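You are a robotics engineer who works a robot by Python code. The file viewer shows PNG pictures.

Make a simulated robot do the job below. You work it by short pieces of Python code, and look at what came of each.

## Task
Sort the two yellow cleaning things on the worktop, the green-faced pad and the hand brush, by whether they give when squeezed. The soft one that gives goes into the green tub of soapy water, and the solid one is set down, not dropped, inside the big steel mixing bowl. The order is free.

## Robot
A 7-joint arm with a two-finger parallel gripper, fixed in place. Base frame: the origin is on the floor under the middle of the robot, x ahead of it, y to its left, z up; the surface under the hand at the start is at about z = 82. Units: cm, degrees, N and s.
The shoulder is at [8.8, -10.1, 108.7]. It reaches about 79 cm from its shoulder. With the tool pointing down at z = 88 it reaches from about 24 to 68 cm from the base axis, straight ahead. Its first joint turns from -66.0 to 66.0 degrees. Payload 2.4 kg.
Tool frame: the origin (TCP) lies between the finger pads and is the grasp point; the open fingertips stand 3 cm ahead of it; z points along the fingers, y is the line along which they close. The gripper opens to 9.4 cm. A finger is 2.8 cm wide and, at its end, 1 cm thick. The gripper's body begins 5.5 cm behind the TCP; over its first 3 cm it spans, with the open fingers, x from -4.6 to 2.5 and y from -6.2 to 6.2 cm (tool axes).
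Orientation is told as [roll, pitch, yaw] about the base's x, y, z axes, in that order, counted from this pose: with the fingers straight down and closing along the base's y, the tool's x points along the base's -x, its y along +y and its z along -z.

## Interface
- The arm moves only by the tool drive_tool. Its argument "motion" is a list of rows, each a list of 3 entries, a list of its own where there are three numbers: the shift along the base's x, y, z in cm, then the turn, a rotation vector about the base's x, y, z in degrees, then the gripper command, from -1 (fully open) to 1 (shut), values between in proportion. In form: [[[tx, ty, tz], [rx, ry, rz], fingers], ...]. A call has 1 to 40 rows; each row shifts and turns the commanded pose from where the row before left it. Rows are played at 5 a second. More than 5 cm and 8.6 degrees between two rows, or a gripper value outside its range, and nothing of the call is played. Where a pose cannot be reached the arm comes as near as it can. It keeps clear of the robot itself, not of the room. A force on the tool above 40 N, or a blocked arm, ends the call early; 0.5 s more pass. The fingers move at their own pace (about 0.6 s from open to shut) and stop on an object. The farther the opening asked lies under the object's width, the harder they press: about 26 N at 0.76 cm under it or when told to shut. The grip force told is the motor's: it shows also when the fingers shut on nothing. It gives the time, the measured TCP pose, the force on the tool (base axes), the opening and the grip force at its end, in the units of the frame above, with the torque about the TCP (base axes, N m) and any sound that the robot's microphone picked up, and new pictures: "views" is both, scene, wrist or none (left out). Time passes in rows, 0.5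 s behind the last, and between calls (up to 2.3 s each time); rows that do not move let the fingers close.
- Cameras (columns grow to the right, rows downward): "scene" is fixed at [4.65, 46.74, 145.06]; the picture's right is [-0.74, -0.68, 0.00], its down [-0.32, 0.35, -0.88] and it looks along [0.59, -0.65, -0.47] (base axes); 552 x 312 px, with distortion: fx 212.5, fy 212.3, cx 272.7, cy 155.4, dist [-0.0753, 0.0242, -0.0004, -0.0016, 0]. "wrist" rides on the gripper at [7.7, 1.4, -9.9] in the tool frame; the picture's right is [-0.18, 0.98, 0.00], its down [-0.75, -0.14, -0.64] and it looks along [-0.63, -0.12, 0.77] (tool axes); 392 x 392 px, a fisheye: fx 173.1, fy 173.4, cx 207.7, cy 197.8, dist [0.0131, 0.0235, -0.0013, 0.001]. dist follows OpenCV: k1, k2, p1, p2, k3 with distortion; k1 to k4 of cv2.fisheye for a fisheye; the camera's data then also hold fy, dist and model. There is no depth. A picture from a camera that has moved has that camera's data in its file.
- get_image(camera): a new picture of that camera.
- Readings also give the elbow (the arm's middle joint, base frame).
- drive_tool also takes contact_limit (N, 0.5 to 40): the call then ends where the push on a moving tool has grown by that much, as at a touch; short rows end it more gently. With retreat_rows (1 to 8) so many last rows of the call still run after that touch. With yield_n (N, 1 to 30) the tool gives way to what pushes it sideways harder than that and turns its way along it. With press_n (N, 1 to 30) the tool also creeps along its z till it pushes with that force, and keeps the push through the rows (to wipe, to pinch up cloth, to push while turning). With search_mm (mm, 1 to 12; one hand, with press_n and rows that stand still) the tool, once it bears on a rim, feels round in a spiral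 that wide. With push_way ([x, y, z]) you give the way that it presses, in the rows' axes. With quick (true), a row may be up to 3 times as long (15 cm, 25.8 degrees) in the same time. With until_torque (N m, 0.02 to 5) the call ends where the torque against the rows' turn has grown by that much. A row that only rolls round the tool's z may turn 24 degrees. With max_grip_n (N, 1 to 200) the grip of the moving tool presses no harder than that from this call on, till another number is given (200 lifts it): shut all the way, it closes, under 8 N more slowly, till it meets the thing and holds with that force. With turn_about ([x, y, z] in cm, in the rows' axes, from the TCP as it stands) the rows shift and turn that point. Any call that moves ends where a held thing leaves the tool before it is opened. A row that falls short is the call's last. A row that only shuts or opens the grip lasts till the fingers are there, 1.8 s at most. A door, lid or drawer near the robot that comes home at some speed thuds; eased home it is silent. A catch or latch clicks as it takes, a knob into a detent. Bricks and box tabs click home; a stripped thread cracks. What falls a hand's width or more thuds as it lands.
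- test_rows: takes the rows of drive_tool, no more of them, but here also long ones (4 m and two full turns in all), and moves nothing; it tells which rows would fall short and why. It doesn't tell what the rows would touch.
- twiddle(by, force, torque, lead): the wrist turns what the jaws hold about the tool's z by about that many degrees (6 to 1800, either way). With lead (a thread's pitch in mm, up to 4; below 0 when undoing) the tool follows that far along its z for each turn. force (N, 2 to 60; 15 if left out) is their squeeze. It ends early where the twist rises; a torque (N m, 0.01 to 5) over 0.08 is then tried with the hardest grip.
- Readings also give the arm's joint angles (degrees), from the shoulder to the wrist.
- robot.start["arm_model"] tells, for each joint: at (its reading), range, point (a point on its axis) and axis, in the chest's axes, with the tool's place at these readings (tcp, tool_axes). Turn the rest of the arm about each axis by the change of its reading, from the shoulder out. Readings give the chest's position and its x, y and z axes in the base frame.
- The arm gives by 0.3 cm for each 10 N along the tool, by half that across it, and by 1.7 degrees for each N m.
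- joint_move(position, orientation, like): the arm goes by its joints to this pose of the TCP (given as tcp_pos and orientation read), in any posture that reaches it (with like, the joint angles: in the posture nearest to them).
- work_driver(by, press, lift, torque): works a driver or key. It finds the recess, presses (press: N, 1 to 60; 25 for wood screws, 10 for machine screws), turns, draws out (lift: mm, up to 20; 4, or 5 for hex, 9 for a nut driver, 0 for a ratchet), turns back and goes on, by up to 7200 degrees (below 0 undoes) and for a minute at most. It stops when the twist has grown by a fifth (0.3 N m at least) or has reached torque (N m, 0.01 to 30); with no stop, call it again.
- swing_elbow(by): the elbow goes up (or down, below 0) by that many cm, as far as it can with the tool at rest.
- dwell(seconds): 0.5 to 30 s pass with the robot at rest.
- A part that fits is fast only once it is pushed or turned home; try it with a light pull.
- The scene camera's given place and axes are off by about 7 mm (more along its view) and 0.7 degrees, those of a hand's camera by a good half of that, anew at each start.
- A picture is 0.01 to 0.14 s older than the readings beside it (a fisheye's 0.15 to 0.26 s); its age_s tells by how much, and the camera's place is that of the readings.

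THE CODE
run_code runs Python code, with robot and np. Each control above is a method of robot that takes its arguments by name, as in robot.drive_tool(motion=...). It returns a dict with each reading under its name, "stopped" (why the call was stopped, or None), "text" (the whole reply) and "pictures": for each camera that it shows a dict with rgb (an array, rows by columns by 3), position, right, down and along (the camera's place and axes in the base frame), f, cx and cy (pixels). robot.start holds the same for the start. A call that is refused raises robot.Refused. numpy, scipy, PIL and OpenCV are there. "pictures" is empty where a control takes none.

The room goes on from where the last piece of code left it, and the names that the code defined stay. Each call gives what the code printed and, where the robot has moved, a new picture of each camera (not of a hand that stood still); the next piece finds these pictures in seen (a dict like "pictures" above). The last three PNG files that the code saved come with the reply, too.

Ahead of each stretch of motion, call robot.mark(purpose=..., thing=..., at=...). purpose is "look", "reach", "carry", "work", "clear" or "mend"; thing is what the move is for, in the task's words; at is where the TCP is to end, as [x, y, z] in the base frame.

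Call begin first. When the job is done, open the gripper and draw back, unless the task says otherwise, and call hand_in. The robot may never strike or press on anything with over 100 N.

Request:
begin()

```text
The code runs in /workdir/runs/start0.
t: 0.0
tcp_pos: [36.21, -7.37, 118.46]
orientation: [0.0, 0.0, 0.0]
ft_force: [0.7, -1.1, 0.8]
moment: [0.01, 0.01, 0.0]
opening: 9.4
finger_force: 0.2
joint angles: [49.1, -55.1, -3.8, 105.9, 0.0, 77.9, 6.0]
elbow: [9.47, -10.2, 141.3]
chest position: [-0.03, 0.03, 112.01]
chest axes: [[1.0, -0.0002, 0.0], [0.0002, 1.0, 0.0], [0.0, 0.0, 1.0]]
at 0 s; pictures: scene, wrist
```

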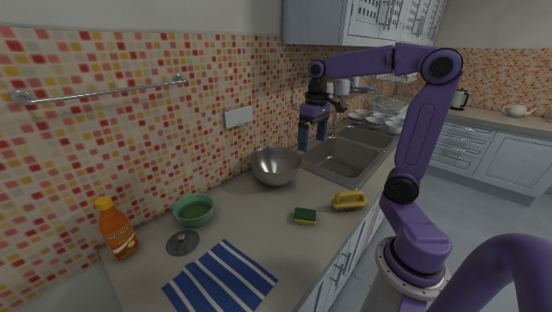

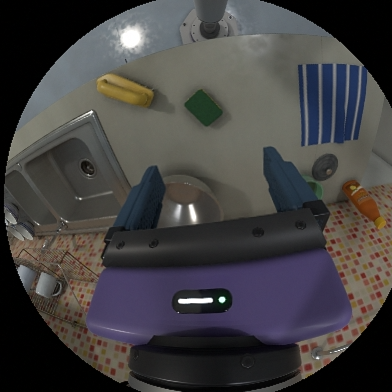

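```python
from PIL import Image
import cv2
S=robot.start
print(S.keys())
for k,p in S['pictures'].items():
    print(k,{a:(b if a!='rgb' else b.shape) for a,b in p.items()})
print(S['arm_model'])
sc=S['pictures']['scene']['rgb']; wr=S['pictures']['wrist']['rgb']
Image.fromarray(sc[130:270,150:400]).resize((1500,840),Image.BICUBIC).save('a.png')
Image.fromarray(wr[30:270,60:392]).resize((1328,960),Image.BICUBIC).save('b.png')
```

```text
dict_keys(['stopped', 'text', 't', 'tcp_pos', 'orientation', 'ft_force', 'moment', 'opening', 'finger_force', 'joint angles', 'elbow', 'chest position', 'chest axes', 'pictures', 'arm_model'])
scene {'position': array([  4.65,  46.74, 145.06]), 'right': array([-0.7378, -0.675 ,  0.    ]), 'down': array([-0.319 ,  0.3487, -0.8813]), 'along': array([ 0.5949, -0.6502, -0.4726]), 'f': 212.5, 'cx': 272.7, 'cy': 155.4, 'fy': 212.3, 'dist': array([-0.0753,  0.0242, -0.0004, -0.0016,  0.    ]), 'model': 'radial', 'age_s': 0.018, 'rgb': (312, 552, 3)}
wrist {'position': array([ 28.37,  -5.75, 128.32]), 'right': array([ 1.851e-01,  9.827e-01, -2.000e-04]), 'down': array([ 0.7535, -0.1418,  0.6419]), 'along': array([ 0.6308, -0.119 , -0.7668]), 'f': 173.1, 'cx': 207.7, 'cy': 197.8, 'fy': 173.4, 'dist': array([ 0.0131,  0.0235, -0.0013,  0.001 ]), 'model': 'fisheye', 'age_s': 0.196, 'rgb': (392, 392, 3)}
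{'at': [49.12, -55.07, -3.8, 105.9, -0.01, 77.91, 5.96], 'range': [[-64.0, 64.0], [-129.0, 129.0], [-84.0, 118.0], [2.0, 147.0], [-164.0, 164.0], [-115.0, 115.0], [-172.0, 172.0]], 'point': [[0.0, 0.0, -11.3], [8.77, -10.13, -3.3], [8.77, -10.13, 0.0], [9.48, -10.06, 29.23], [18.4, -9.13, 30.02], [36.17, -7.28, 26.19], [36.17, -7.28, 19.89]], 'axis': [[0.0, 0.0, -1.0], [0.0, 0.0, -1.0], [-0.1036, 0.9946, 0.0], [-0.1036, 0.9946, 0.0], [0.9725, 0.1013, -0.2096], [-0.1036, 0.9946, -0.0001], [-0.0001, -0.0002, -1.0]], 'slides': [False, False, False, False, False, False, False], 'tcp': [36.17, -7.28, 6.39], 'tool_axes': [[-1.0, 0.0003, 0.0001], [0.0003, 1.0, -0.0002], [-0.0001, -0.0002, -1.0]]}
at 0 s; pictures: a.png, b.png
```

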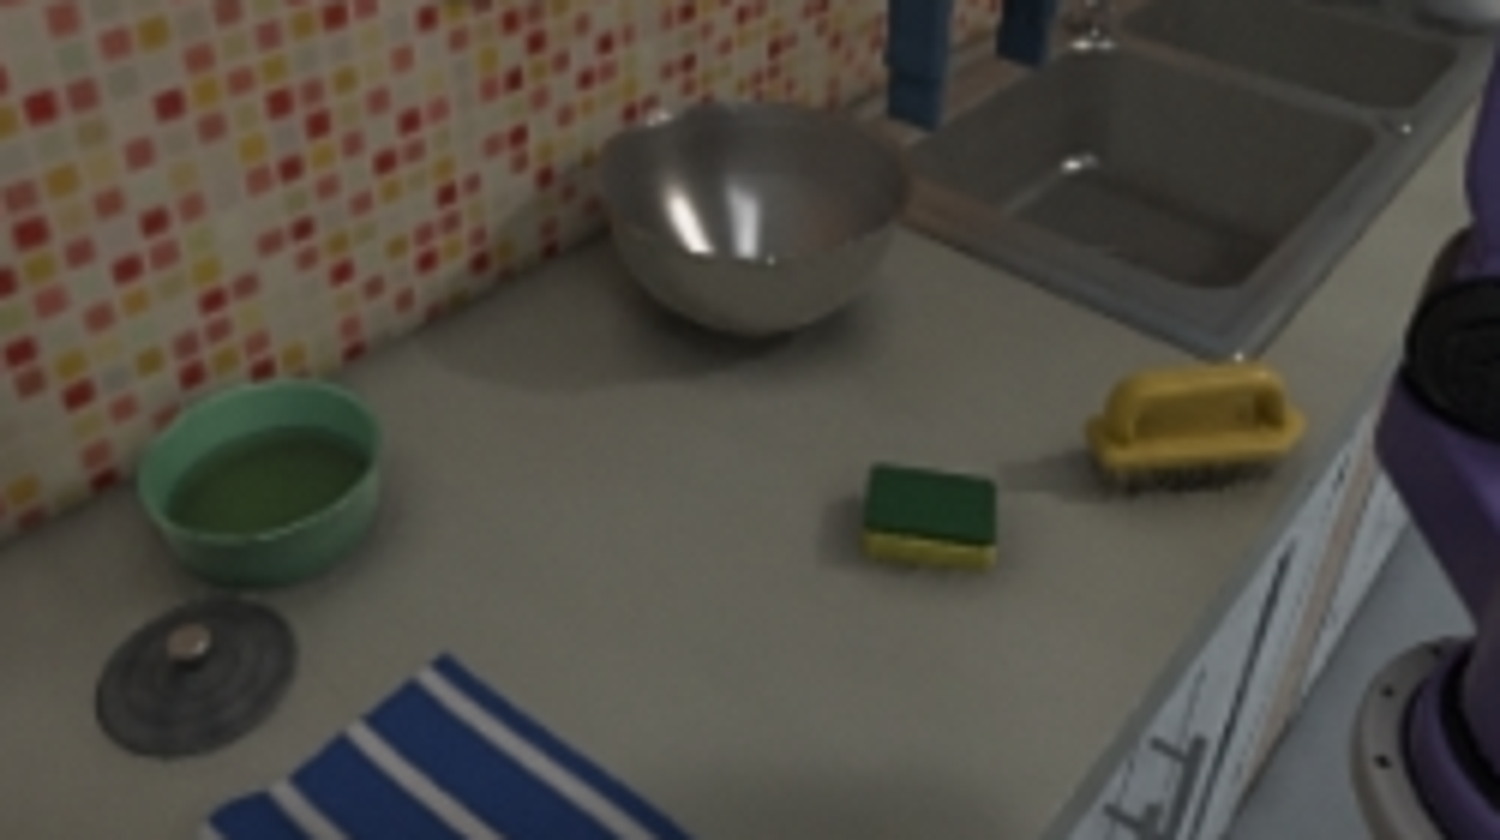

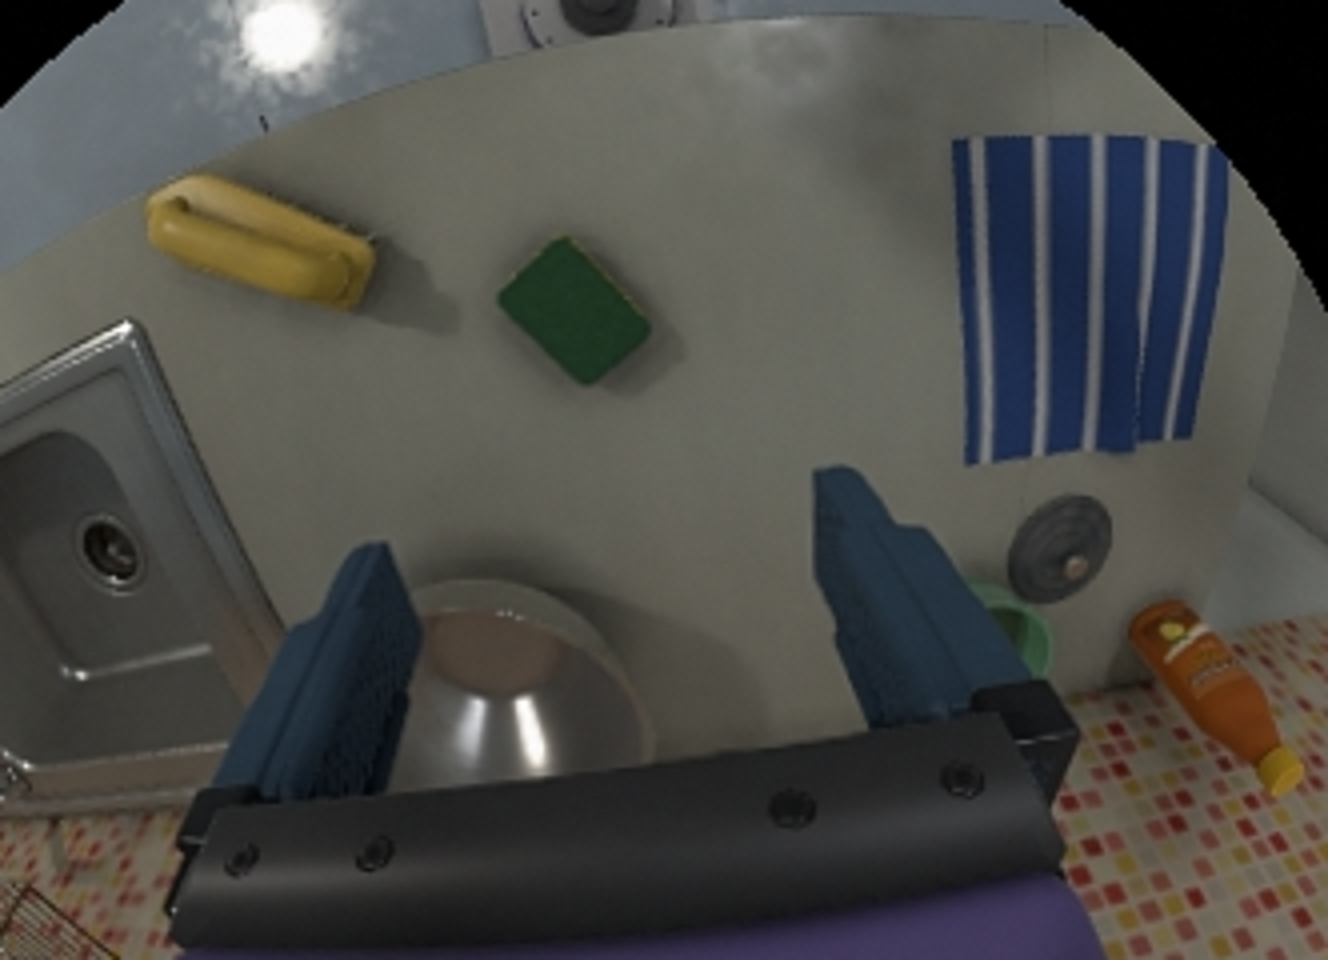

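```python
from scipy.spatial.transform import Rotation as Rot
from scipy.optimize import least_squares
def ray(p,u,v):
    K=np.array([[p['f'],0,p['cx']],[0,p['fy'],p['cy']],[0,0,1]])
    xd=(u-p['cx'])/p['f']; yd=(v-p['cy'])/p['fy']
    if p['model']=='fisheye':
        rd=np.hypot(xd,yd); th=rd; k=p['dist']
        for i in range(20):
            th=rd/(1+k[0]*th**2+k[1]*th**4+k[2]*th**6+k[3]*th**8)
        d=np.array([np.sin(th)*xd/rd,np.sin(th)*yd/rd,np.cos(th)])
    else:
        n=cv2.undistortPointsIter(np.array([[[u,v]]],float),K,np.array(p['dist']),None,None,(3,50,1e-9))[0,0]
        d=np.array([n[0],n[1],1.]); d/=np.linalg.norm(d)
    return d[0]*p['right']+d[1]*p['down']+d[2]*p['along']
def proj(p,X):
    X=np.atleast_2d(X)-p['position']
    x=X@p['right'];y=X@p['down'];z=X@p['along']
    k=p['dist']
    if p['model']=='fisheye':
        r=np.hypot(x,y)+1e-12; th=np.arctan2(r,z); rd=th*(1+k[0]*th**2+k[1]*th**4+k[2]*th**6+k[3]*th**8)
        return np.c_[p['cx']+p['f']*rd*x/r,p['cy']+p['fy']*rd*y/r]
    a=x/z;b=y/z;r2=a*a+b*b;s=1+k[0]*r2+k[1]*r2**2+k[4]*r2**3
    ad=a*s+2*k[2]*a*b+k[3]*(r2+2*a*a); bd=b*s+k[2]*(r2+2*b*b)+2*k[3]*a*b
    return np.c_[p['cx']+p['f']*ad,p['cy']+p['fy']*bd]
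def onz(p,u,v,z):
    d=ray(p,u,v); return p['position']+d*(z-p['position'][2])/d[2]
def tri(obs):
    A=np.zeros((3,3));b=np.zeros(3)
    for p,u,v in obs:
        d=ray(p,u,v);M=np.eye(3)-np.outer(d,d);A+=M;b+=M@p['position']
    X=np.linalg.solve(A,b)
    return X,[np.round(proj(p,X)[0]-[u,v],1) for p,u,v in obs]
def avg(cam,n=8):
    ims=[]
    for i in range(n):
        r=robot.get_image(camera=cam); p=r['pictures'][cam]; ims.append(p['rgb'].astype(float))
    q=dict(p); q['rgb']=np.mean(ims,0); return q
def crop(p,x0,y0,x1,y1,s,name,gam=0.75,pts=None):
    im=np.clip(p['rgb'],0,255)/255.
    im=(im**gam*255).astype(np.float32)[y0:y1,x0:x1]
    im=np.clip(cv2.resize(im,None,fx=s,fy=s,interpolation=cv2.INTER_CUBIC),0,255).astype(np.uint8).copy()
    for x in range((x0//10+1)*10,x1,10):
        X=int((x-x0+.5)*s); cv2.line(im,(X,0),(X,8),(255,255,255),1); cv2.putText(im,str(x),(X-12,20),0,0.4,(255,255,255),1)
    for y in range((y0//10+1)*10,y1,10):
        Y=int((y-y0+.5)*s); cv2.line(im,(0,Y),(8,Y),(255,255,255),1); cv2.putText(im,str(y),(10,Y+4),0,0.4,(255,255,255),1)
    if pts is not None:
        for u,v in pts: cv2.circle(im,(int((u-x0+.5)*s),int((v-y0+.5)*s)),2,(255,0,0),-1)
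    if name: Image.fromarray(im).save(name)
    return im
def ortho(p,z,xr,yr,s,name=None,gam=0.75):
    xs=np.arange(xr[1],xr[0],-1/s); ys=np.arange(yr[1],yr[0],-1/s)
    X,Y=np.meshgrid(xs,ys,indexing='ij'); uv=proj(p,np.c_[X.ravel(),Y.ravel(),np.full(X.size,z)]).reshape(*X.shape,2).astype(np.float32)
    im=cv2.remap(((np.clip(p['rgb'],0,255)/255.)**gam*255).astype(np.float32),uv[...,0],uv[...,1],cv2.INTER_CUBIC)
    im=np.clip(im,0,255).astype(np.uint8).copy()
    for x in range(int(np.ceil(xr[0]/5)*5),int(xr[1])+1,5):
        r=int((xr[1]-x)*s); cv2.line(im,(0,r),(10,r),(255,255,255),1); cv2.putText(im,str(x),(12,r+4),0,0.4,(255,255,255),1)
        for y in range(int(np.ceil(yr[0]/5)*5),int(yr[1])+1,5):
            c=int((yr[1]-y)*s); cv2.circle(im,(c,r),1,(255,0,0),-1)
    for y in range(int(np.ceil(yr[0]/5)*5),int(yr[1])+1,5):
        c=int((yr[1]-y)*s); cv2.line(im,(c,0),(c,10),(255,255,255),1); cv2.putText(im,str(y),(c-8,22),0,0.4,(255,255,255),1)
    if name: Image.fromarray(im).save(name)
    return im
S0=avg('scene'); W0=avg('wrist')
crop(S0,280,175,380,235,14,'a.png'); crop(W0,85,60,235,140,10,'b.png'); crop(S0,160,135,320,265,9,'c.png')
```

```text
at 0 s; pictures: a.png, b.png, c.png
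```

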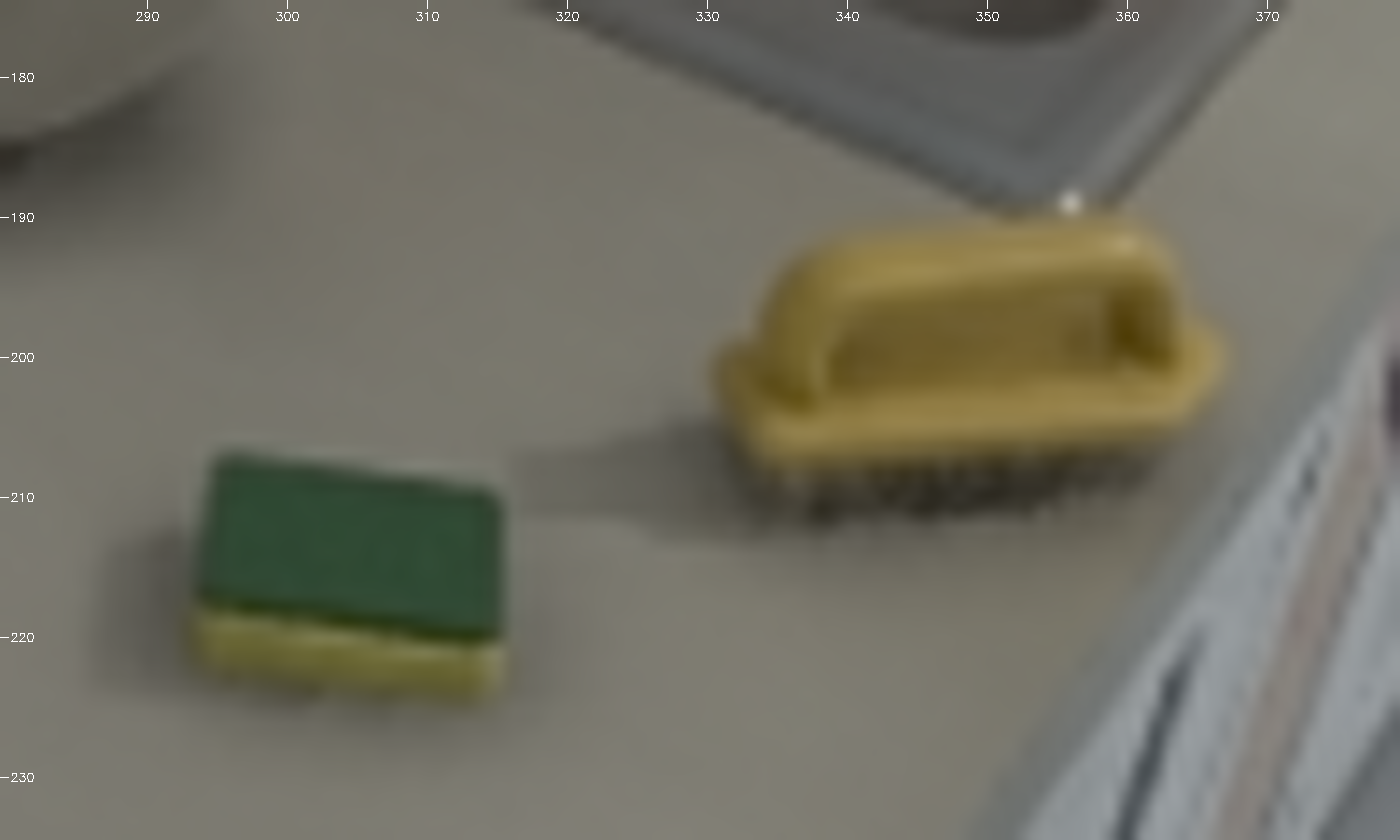

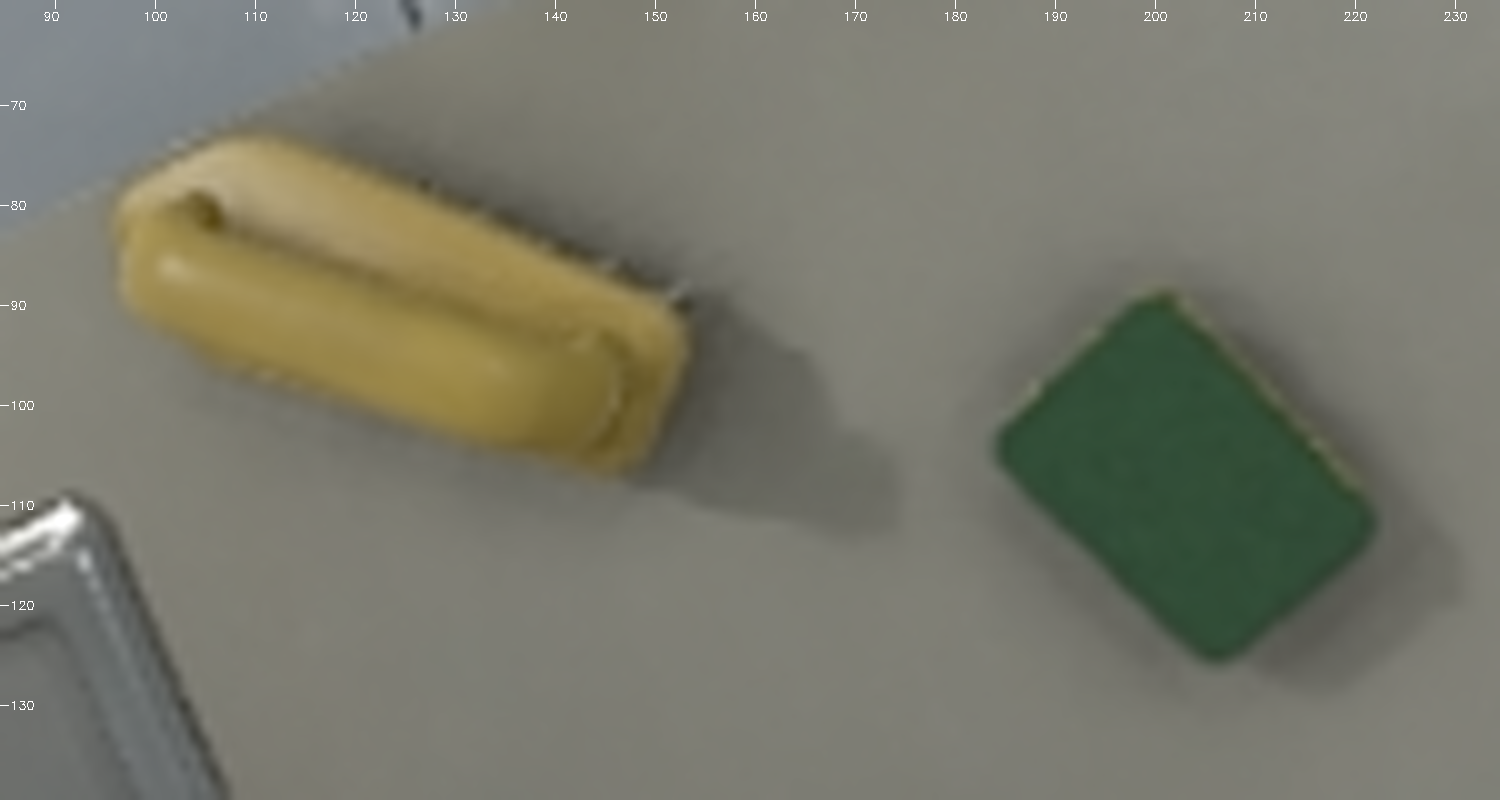

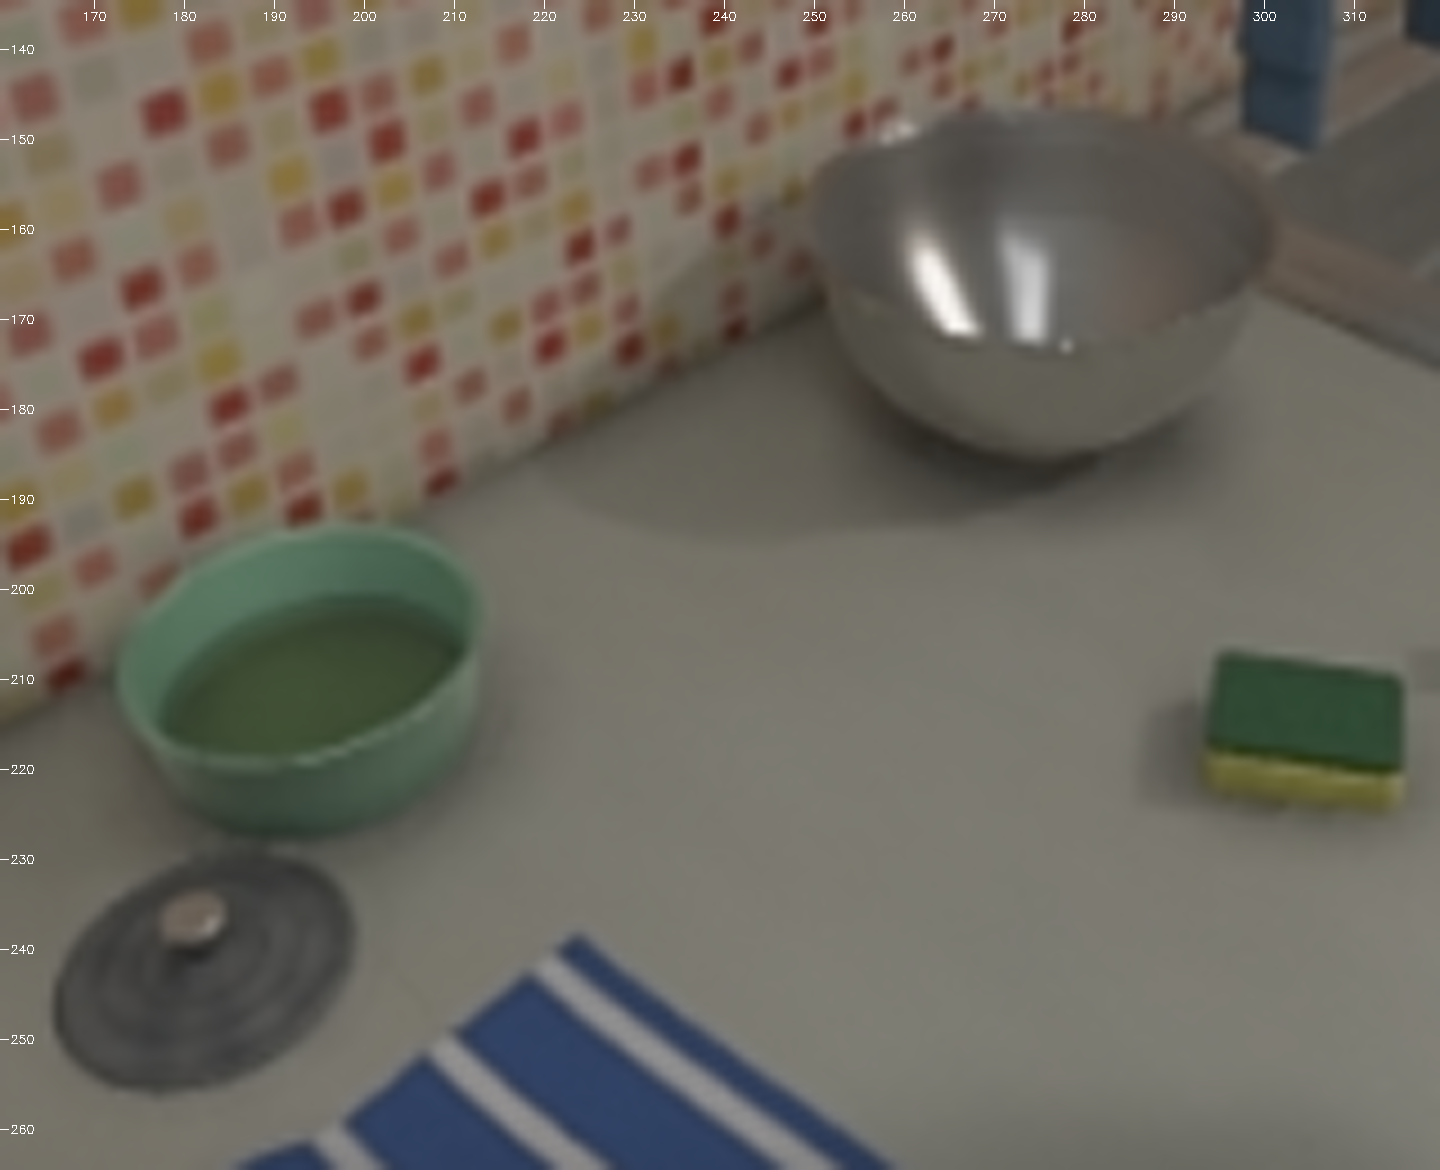

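```python
pairs={'padA':((294.8,206.6),(206,127)),'padB':((315.6,209.5),(182.8,104)),'padC':((315.3,220.3),(200.8,87.3)),'padD':((293,217.6),(223.3,111.5)),
'cloth1':((223.5,238.3),(301.3,146)),'knob':((181,236.3),(328.3,171.7)),'sinkc':((355,191),(92,109))}
for k,(a,b) in pairs.items():
    X,e=tri([(S0,*a),(W0,*b)]); print(k,X.round(1),e, onz(S0,*a,82).round(1), onz(W0,*b,82).round(1))
ortho(S0,82,(15,85),(-45,50),11,'a.png');ortho(W0,82,(15,85),(-45,50),11,'b.png');
crop(W0,140,150,360,240,6,'c.png');
```

```text
padA [41.6 -8.2 85.9] [array([2.1, 0.9]), array([1.9, 3.1])] [ 45.1 -11.7  82. ] [41.9 -8.8 82. ]
padB [ 34.5 -12.4  86.1] [array([1.9, 0.5]), array([2. , 2.5])] [ 37.3 -16.2  82. ] [ 34.3 -13.4  82. ]
padC [31.5 -7.5 85.9] [array([2. , 0.5]), array([1.9, 2.6])] [ 34.  -10.8  82. ] [31. -8. 82.]
padD [38.6 -3.3 85.4] [array([2.4, 1. ]), array([2.1, 3.4])] [41.6 -6.  82. ] [38.4 -3.5 82. ]
cloth1 [52.3 19.7 82.3] [array([2.2, 2. ]), array([1.2, 3.2])] [53.9 19.6 82. ] [51.3 19.4 82. ]
knob [61.9 30.7 84.8] [array([2.1, 2.5]), array([1. , 3.2])] [66.1 30.  82. ] [62.5 32.2 82. ]
sinkc [ 28.2 -36.6  85.2] [array([ 2. , -0.5]), array([3. , 1.5])] [ 30. -40.  82.] [ 27.4 -39.7  82. ]
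at 0 s; pictures: a.png, b.png, c.png
```

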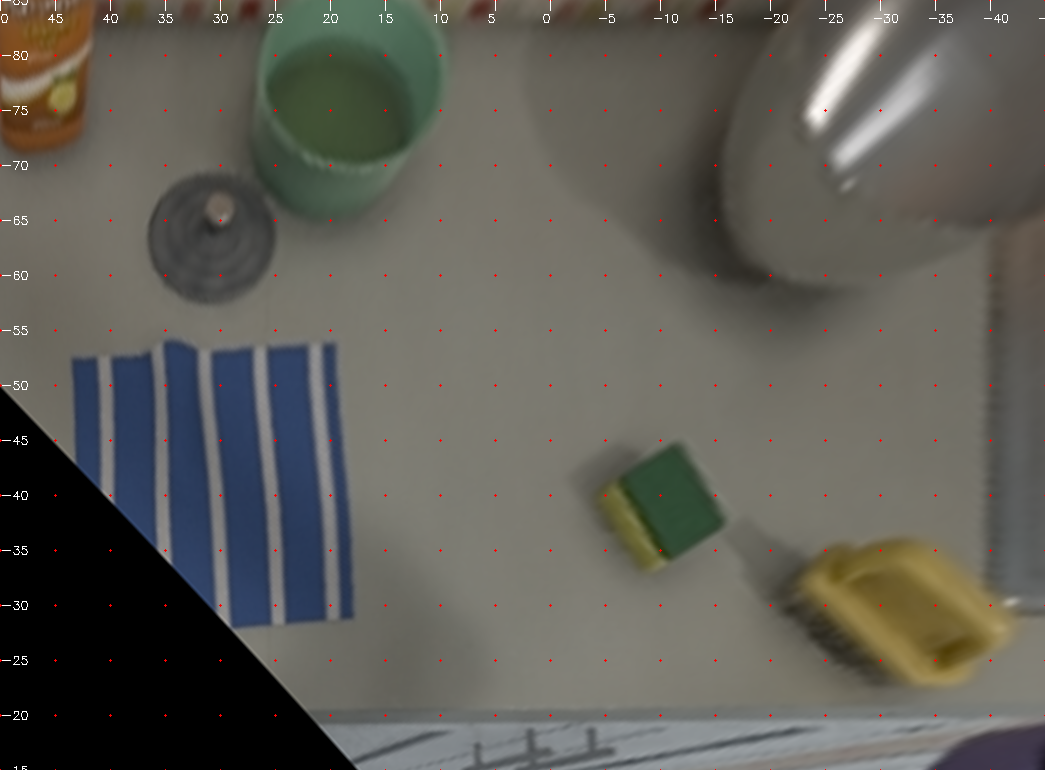

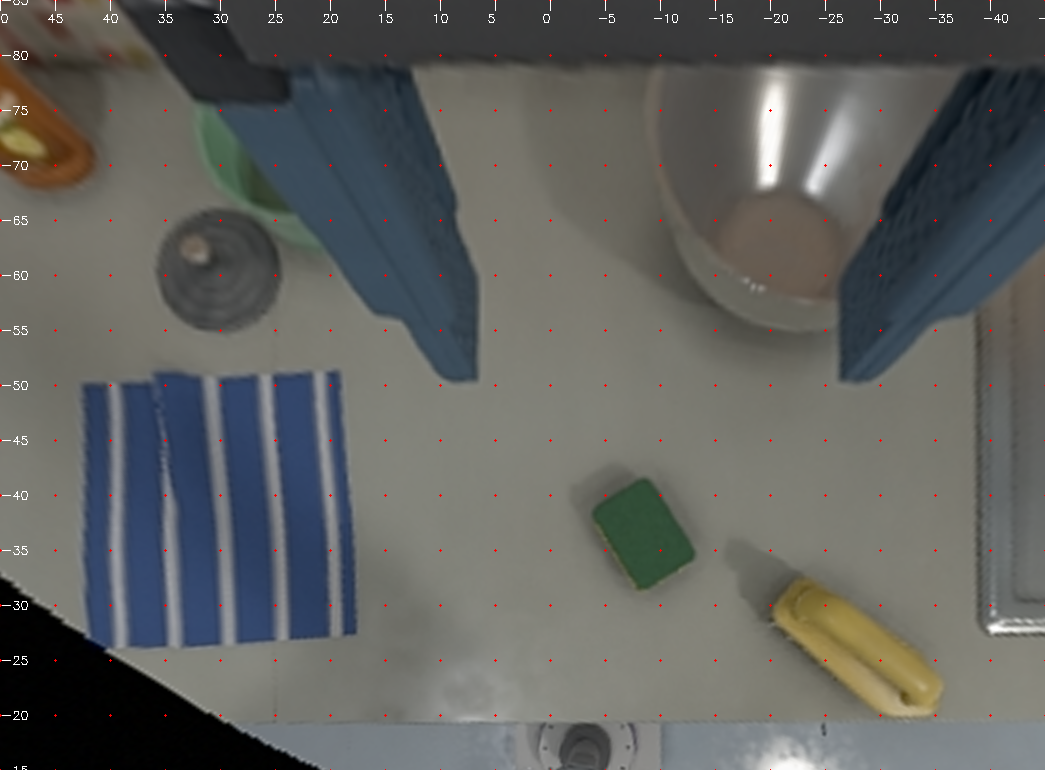

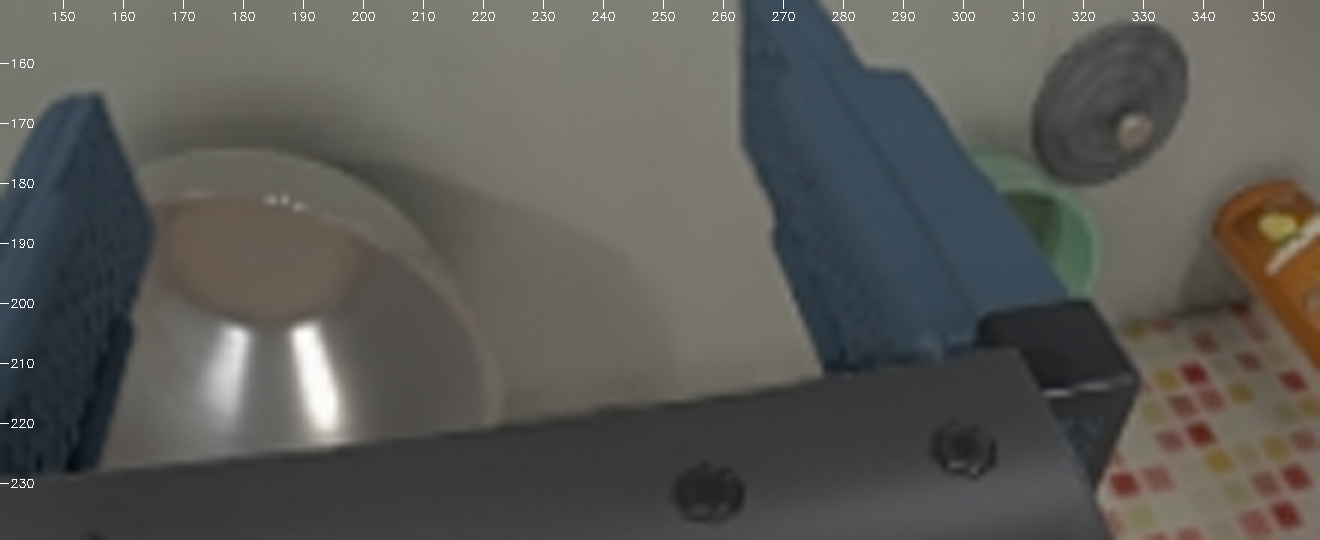

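```python
crop(S0,85,185,295,312,7,'a.png'); crop(W0,285,50,392,235,6,'b.png'); crop(S0,295,105,415,200,11,'c.png');
```

```text
at 0 s; pictures: a.png, b.png, c.png
```

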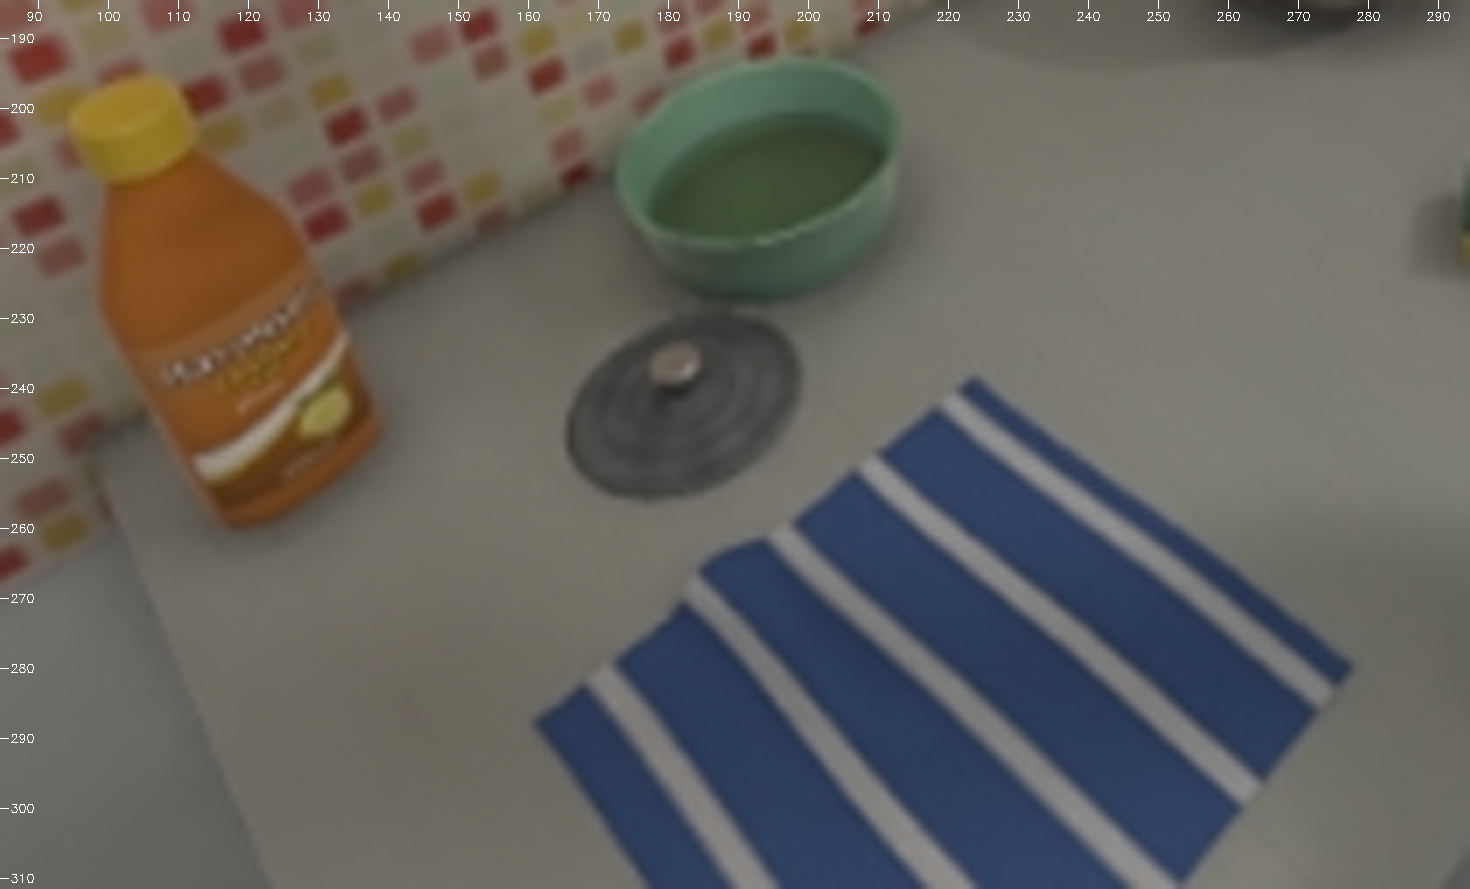

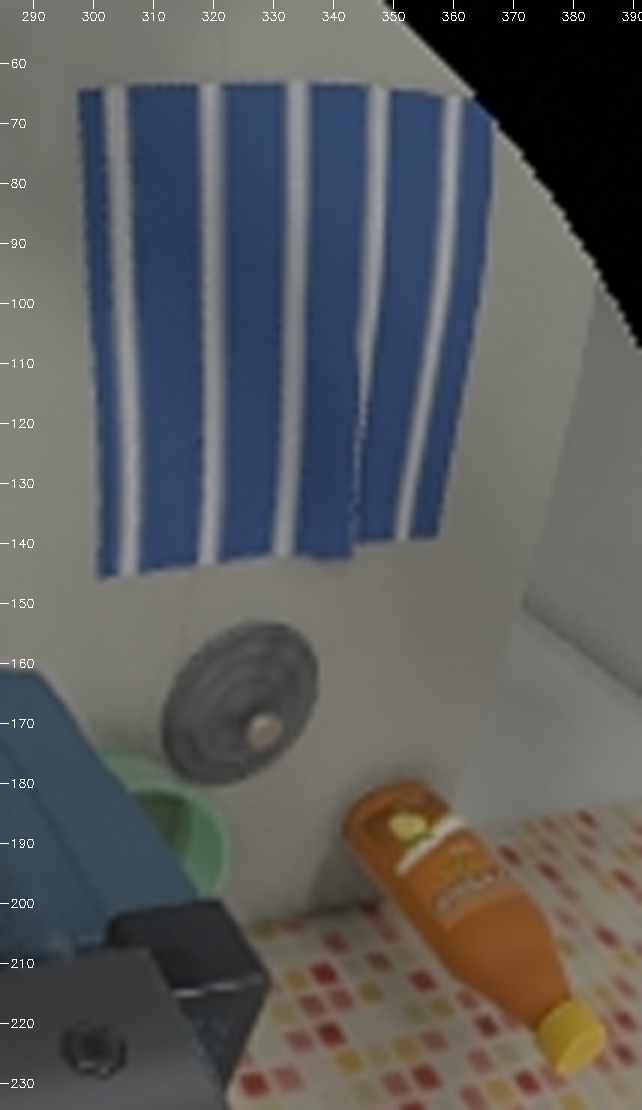

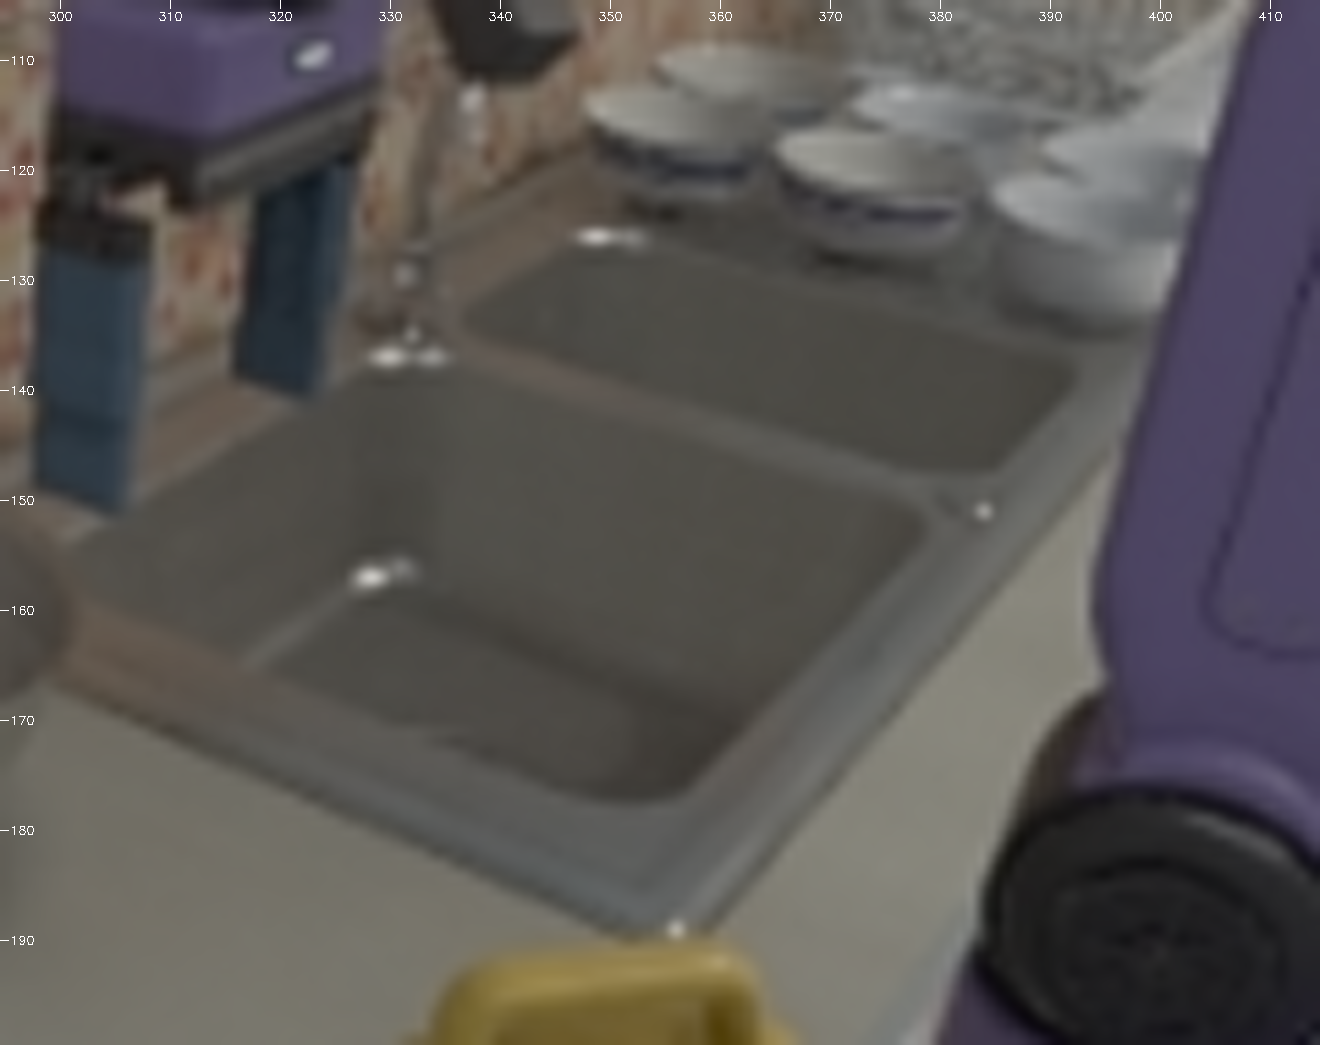

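```python
tcp=np.array(S['tcp_pos'])
fp=np.array([tcp+[dx,dy,-3] for dx in(-1.4,1.4) for dy in (-5.7,-4.7,4.7,5.7)])
print(np.c_[fp,proj(S0,fp),proj(W0,fp)].round(1))
crop(S0,285,110,340,160,18,'a.png',pts=proj(S0,fp)); crop(W0,120,135,300,215,8,'b.png',pts=proj(W0,fp));crop(W0,0,90,140,260,7,'c.png');
```

```text
[[ 34.8 -13.1 115.5 326.7 142.3 141.3 171.6]
 [ 34.8 -12.1 115.5 325.2 143.2 151.1 169.5]
 [ 34.8  -2.7 115.5 309.4 152.9 258.9 151.2]
 [ 34.8  -1.7 115.5 307.5 154.  270.3 149.8]
 [ 37.6 -13.1 115.5 319.5 140.  152.3 195.2]
 [ 37.6 -12.1 115.5 318.  140.9 161.4 193.7]
 [ 37.6  -2.7 115.5 301.8 150.1 259.5 178.9]
 [ 37.6  -1.7 115.5 299.9 151.1 269.9 177.4]]
at 0 s; pictures: a.png, b.png, c.png
```

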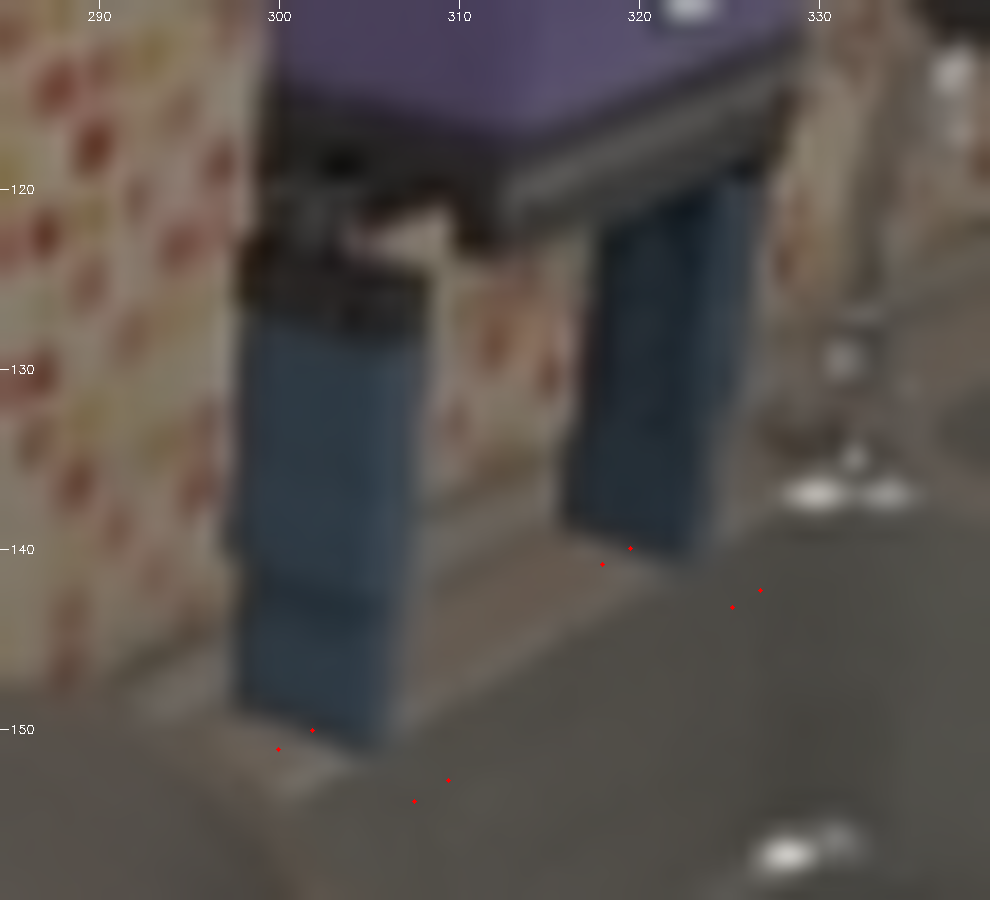

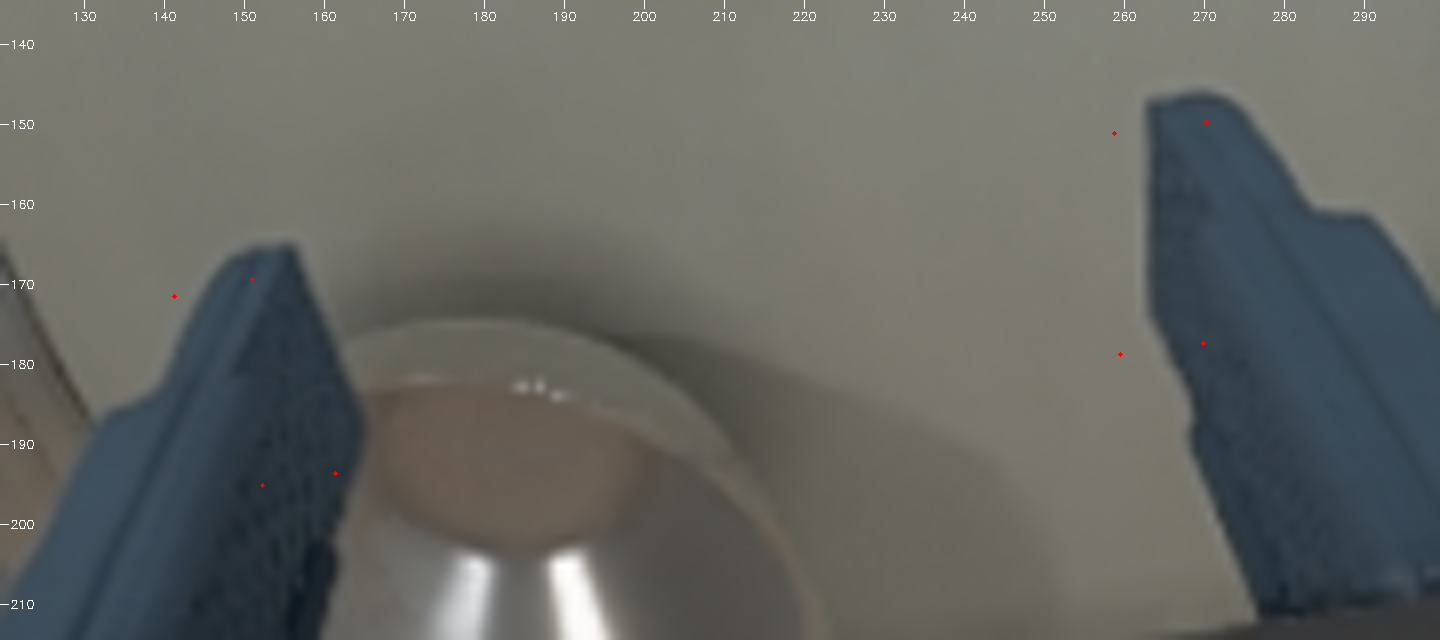

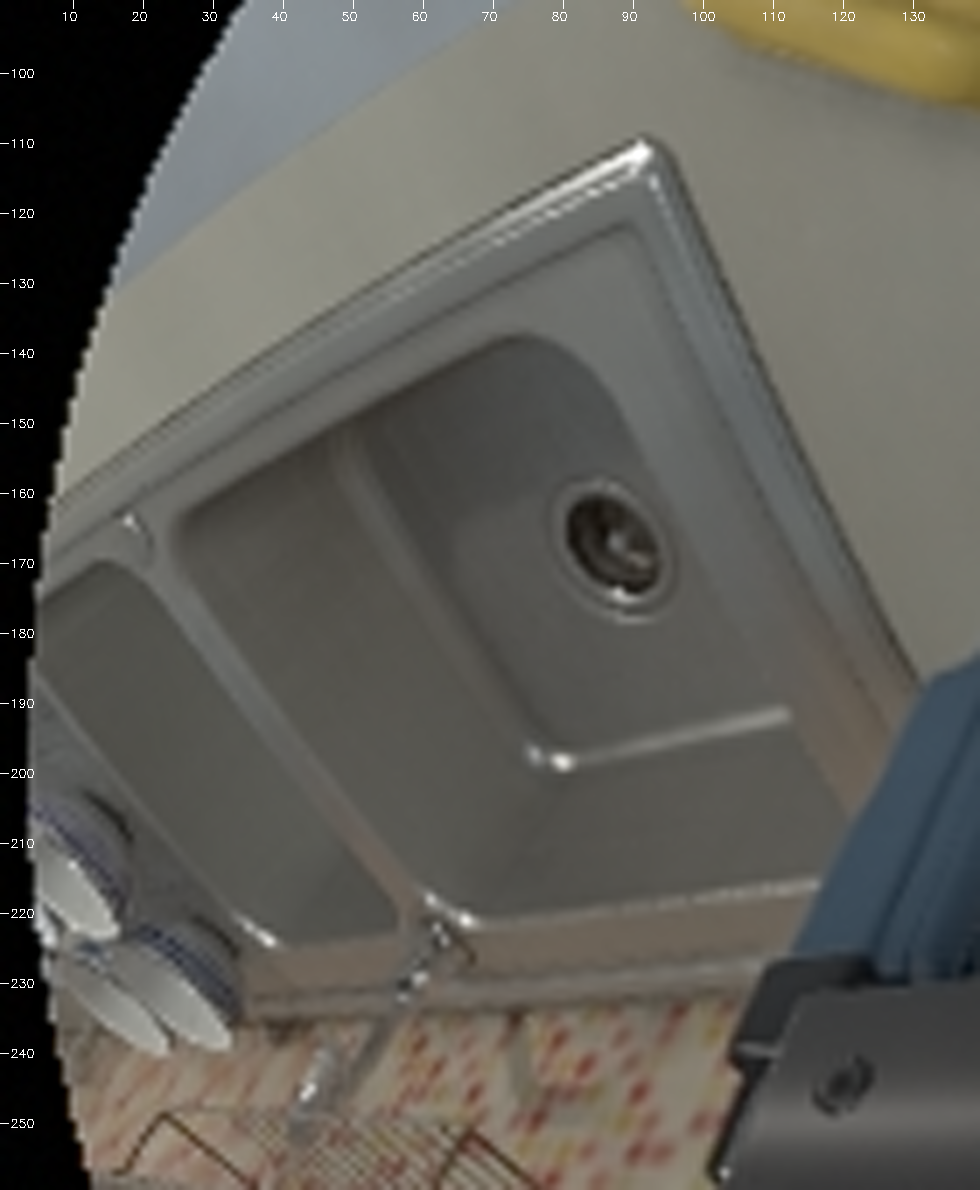

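```python
def adj(p,x):
    q=dict(p);B=np.c_[p['right'],p['down'],p['along']]
    q['position']=p['position']+B@x[:3]
    B2=B@Rot.from_rotvec(np.radians(x[3:6])).as_matrix()
    q['right'],q['down'],q['along']=B2.T
    return q
pairs={'padA':((294.8,206.6),(206,127),'pad'),'padB':((315.6,209.5),(182.8,104),'pad'),'padC':((315.3,220.3),(200.8,87.3),'pad'),'padD':((293,217.6),(223.3,111.5),'pad'),
'c1':((223.8,238.1),(300.8,145.8),'c'),'c2':((278,279.7),(297.5,64.3),'c'),'c3':((160.5,287.6),(357.4,139),'c'),
's1':((220,241.3),(306,145),'c'),'s2':((208.4,250.3),(319.2,143.3),'c'),'s3':((196,260.2),(331.6,142),None),'s5':((170.2,280.7),(351.5,139.4),'c'),
't1':((273.9,284.5),(303.7,63.8),'c'),'t2':((263.4,297.9),(319.4,63.4),'c'),
'knob':((181,236.3),(328.3,171.6),None),'lemon':((131,243.8),(352.2,187),None),'sinkc':((356,189.2),(91.3,111),'sink'),'sink2':((384,151),(18,164),'sink'),'sink3':((348.7,126),(37.5,223.7),'sink'),'sink4':((329.7,137),(66,221),'sink')}
names=list(pairs)
X0=np.array([tri([(S0,*pairs[k][0]),(W0,*pairs[k][1])])[0] for k in names])
fS=[((-1.4,-4.7),(322.7,140.9)),((1.4,-4.7),(315.6,138.6)),((-1.4,5.4),(305,151.5)),((1.4,5.4),(297.4,148.7))]
fW=[((-1.4,-4.7),(156.4,165)),((1.4,-4.7),(165.2,188)),((-1.4,4.7),(262.7,147.1)),((1.4,4.7),(263,173.5))]
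def res(x):
    s=adj(S0,x[:6]);w=adj(W0,x[6:12]);zt,zp,hw=x[12:15];X=x[15:].reshape(-1,3)
    r=[x[:3]/[.4,.4,.7],x[3:6]/.45,x[6:9]/.25,x[9:12]/.3,[(zt-82)/.5,(hw-1.35)/.08]]
    for k,P in zip(names,X):
        a,b,t=pairs[k]; sg=1.0 if t=='sink' else 0.5
        r+= [(proj(s,P)[0]-a)/sg,(proj(w,P)[0]-b)/sg]
        if t=='c': r.append([(P[2]-zt-0.2)/.15])
        if t=='pad': r.append([(P[2]-zp)/.1])
        if t=='sink': r.append([(P[2]-zt-0.3)/.6])
    for (dx,dy),uv in fS: r.append((proj(s,tcp+[dx/1.4*hw,dy,-3])[0]-uv)/.6)
    for (dx,dy),uv in fW: r.append((proj(w,tcp+[dx/1.4*hw,dy,-3])[0]-uv)/1.0)
    return np.concatenate(r)
o=least_squares(res,np.r_[np.zeros(12),82,85,1.35,X0.ravel()])
x=o.x;print(x[:15].round(2),o.cost)
xs,xw=x[:6].copy(),x[6:12].copy()
S1=adj(S0,xs);W1=adj(W0,xw)
for k,P in zip(names,x[15:].reshape(-1,3)): print(k,P.round(2),(proj(S1,P)[0]-pairs[k][0]).round(1),(proj(W1,P)[0]-pairs[k][1]).round(1))
print(np.sqrt(np.diag(np.linalg.inv(o.jac.T@o.jac)))[:18].round(2))
```

```text
[ 2.600e-01  1.800e-01  6.400e-01 -5.300e-01  6.400e-01 -4.600e-01
 -3.900e-01  4.000e-01 -1.300e-01 -2.700e-01  3.000e-02  4.000e-02
  8.177e+01  8.469e+01  1.340e+00] 9.623070359779733
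padA [41.56 -9.07 84.71] [-0.   0.2] [-0.1  0.1]
padB [ 34.38 -13.47  84.7 ] [-0.1  0. ] [-0. -0.]
padC [31.24 -8.33 84.7 ] [-0.1  0.1] [-0.  0.]
padD [38.3  -3.97 84.67] [ 0.5 -0.1] [0.3 0.2]
c1 [51.93 19.03 81.97] [0.1 0.1] [0.  0.1]
c2 [27.62 17.43 81.94] [-0.2 -0.2] [-0.  -0.2]
c3 [50.75 42.68 81.98] [0.  0.1] [-0.   0.1]
s1 [51.77 20.86 81.99] [0.  0.1] [-0.1  0.1]
s2 [51.54 25.83 82.  ] [0.  0.2] [-0.1  0.1]
s3 [51.23 30.76 82.13] [-0.1 -0.1] [-0.  -0.1]
s5 [50.76 39.76 81.97] [-0. -0.] [-0.  -0.1]
t1 [27.49 19.31 81.93] [ 0.  -0.1] [ 0.1 -0.1]
t2 [27.13 24.18 81.94] [-0.1 -0.1] [ 0.  -0.2]
knob [61.32 30.06 84.62] [0.1 0.1] [0.1 0.2]
lemon [69.2  43.53 85.87] [0.  0.1] [0.  0.1]
sinkc [ 28.26 -40.72  82.27] [0.1 0.6] [-0.   0.3]
sink2 [ 31.6  -94.1   81.99] [-0.4 -0.1] [-0.3 -0.2]
sink3 [  68.39 -121.39   82.08] [0.4 0. ] [0.3 0.2]
sink4 [ 69.09 -89.42  82.05] [ 0.3 -0.2] [ 0.2 -0. ]
[0.26 0.26 0.49 0.22 0.22 0.22 0.08 0.08 0.12 0.23 0.21 0.21 0.33 0.33
 0.04 0.21 0.18 0.34]
at 0 s; pictures: none, as the robot has not moved
```

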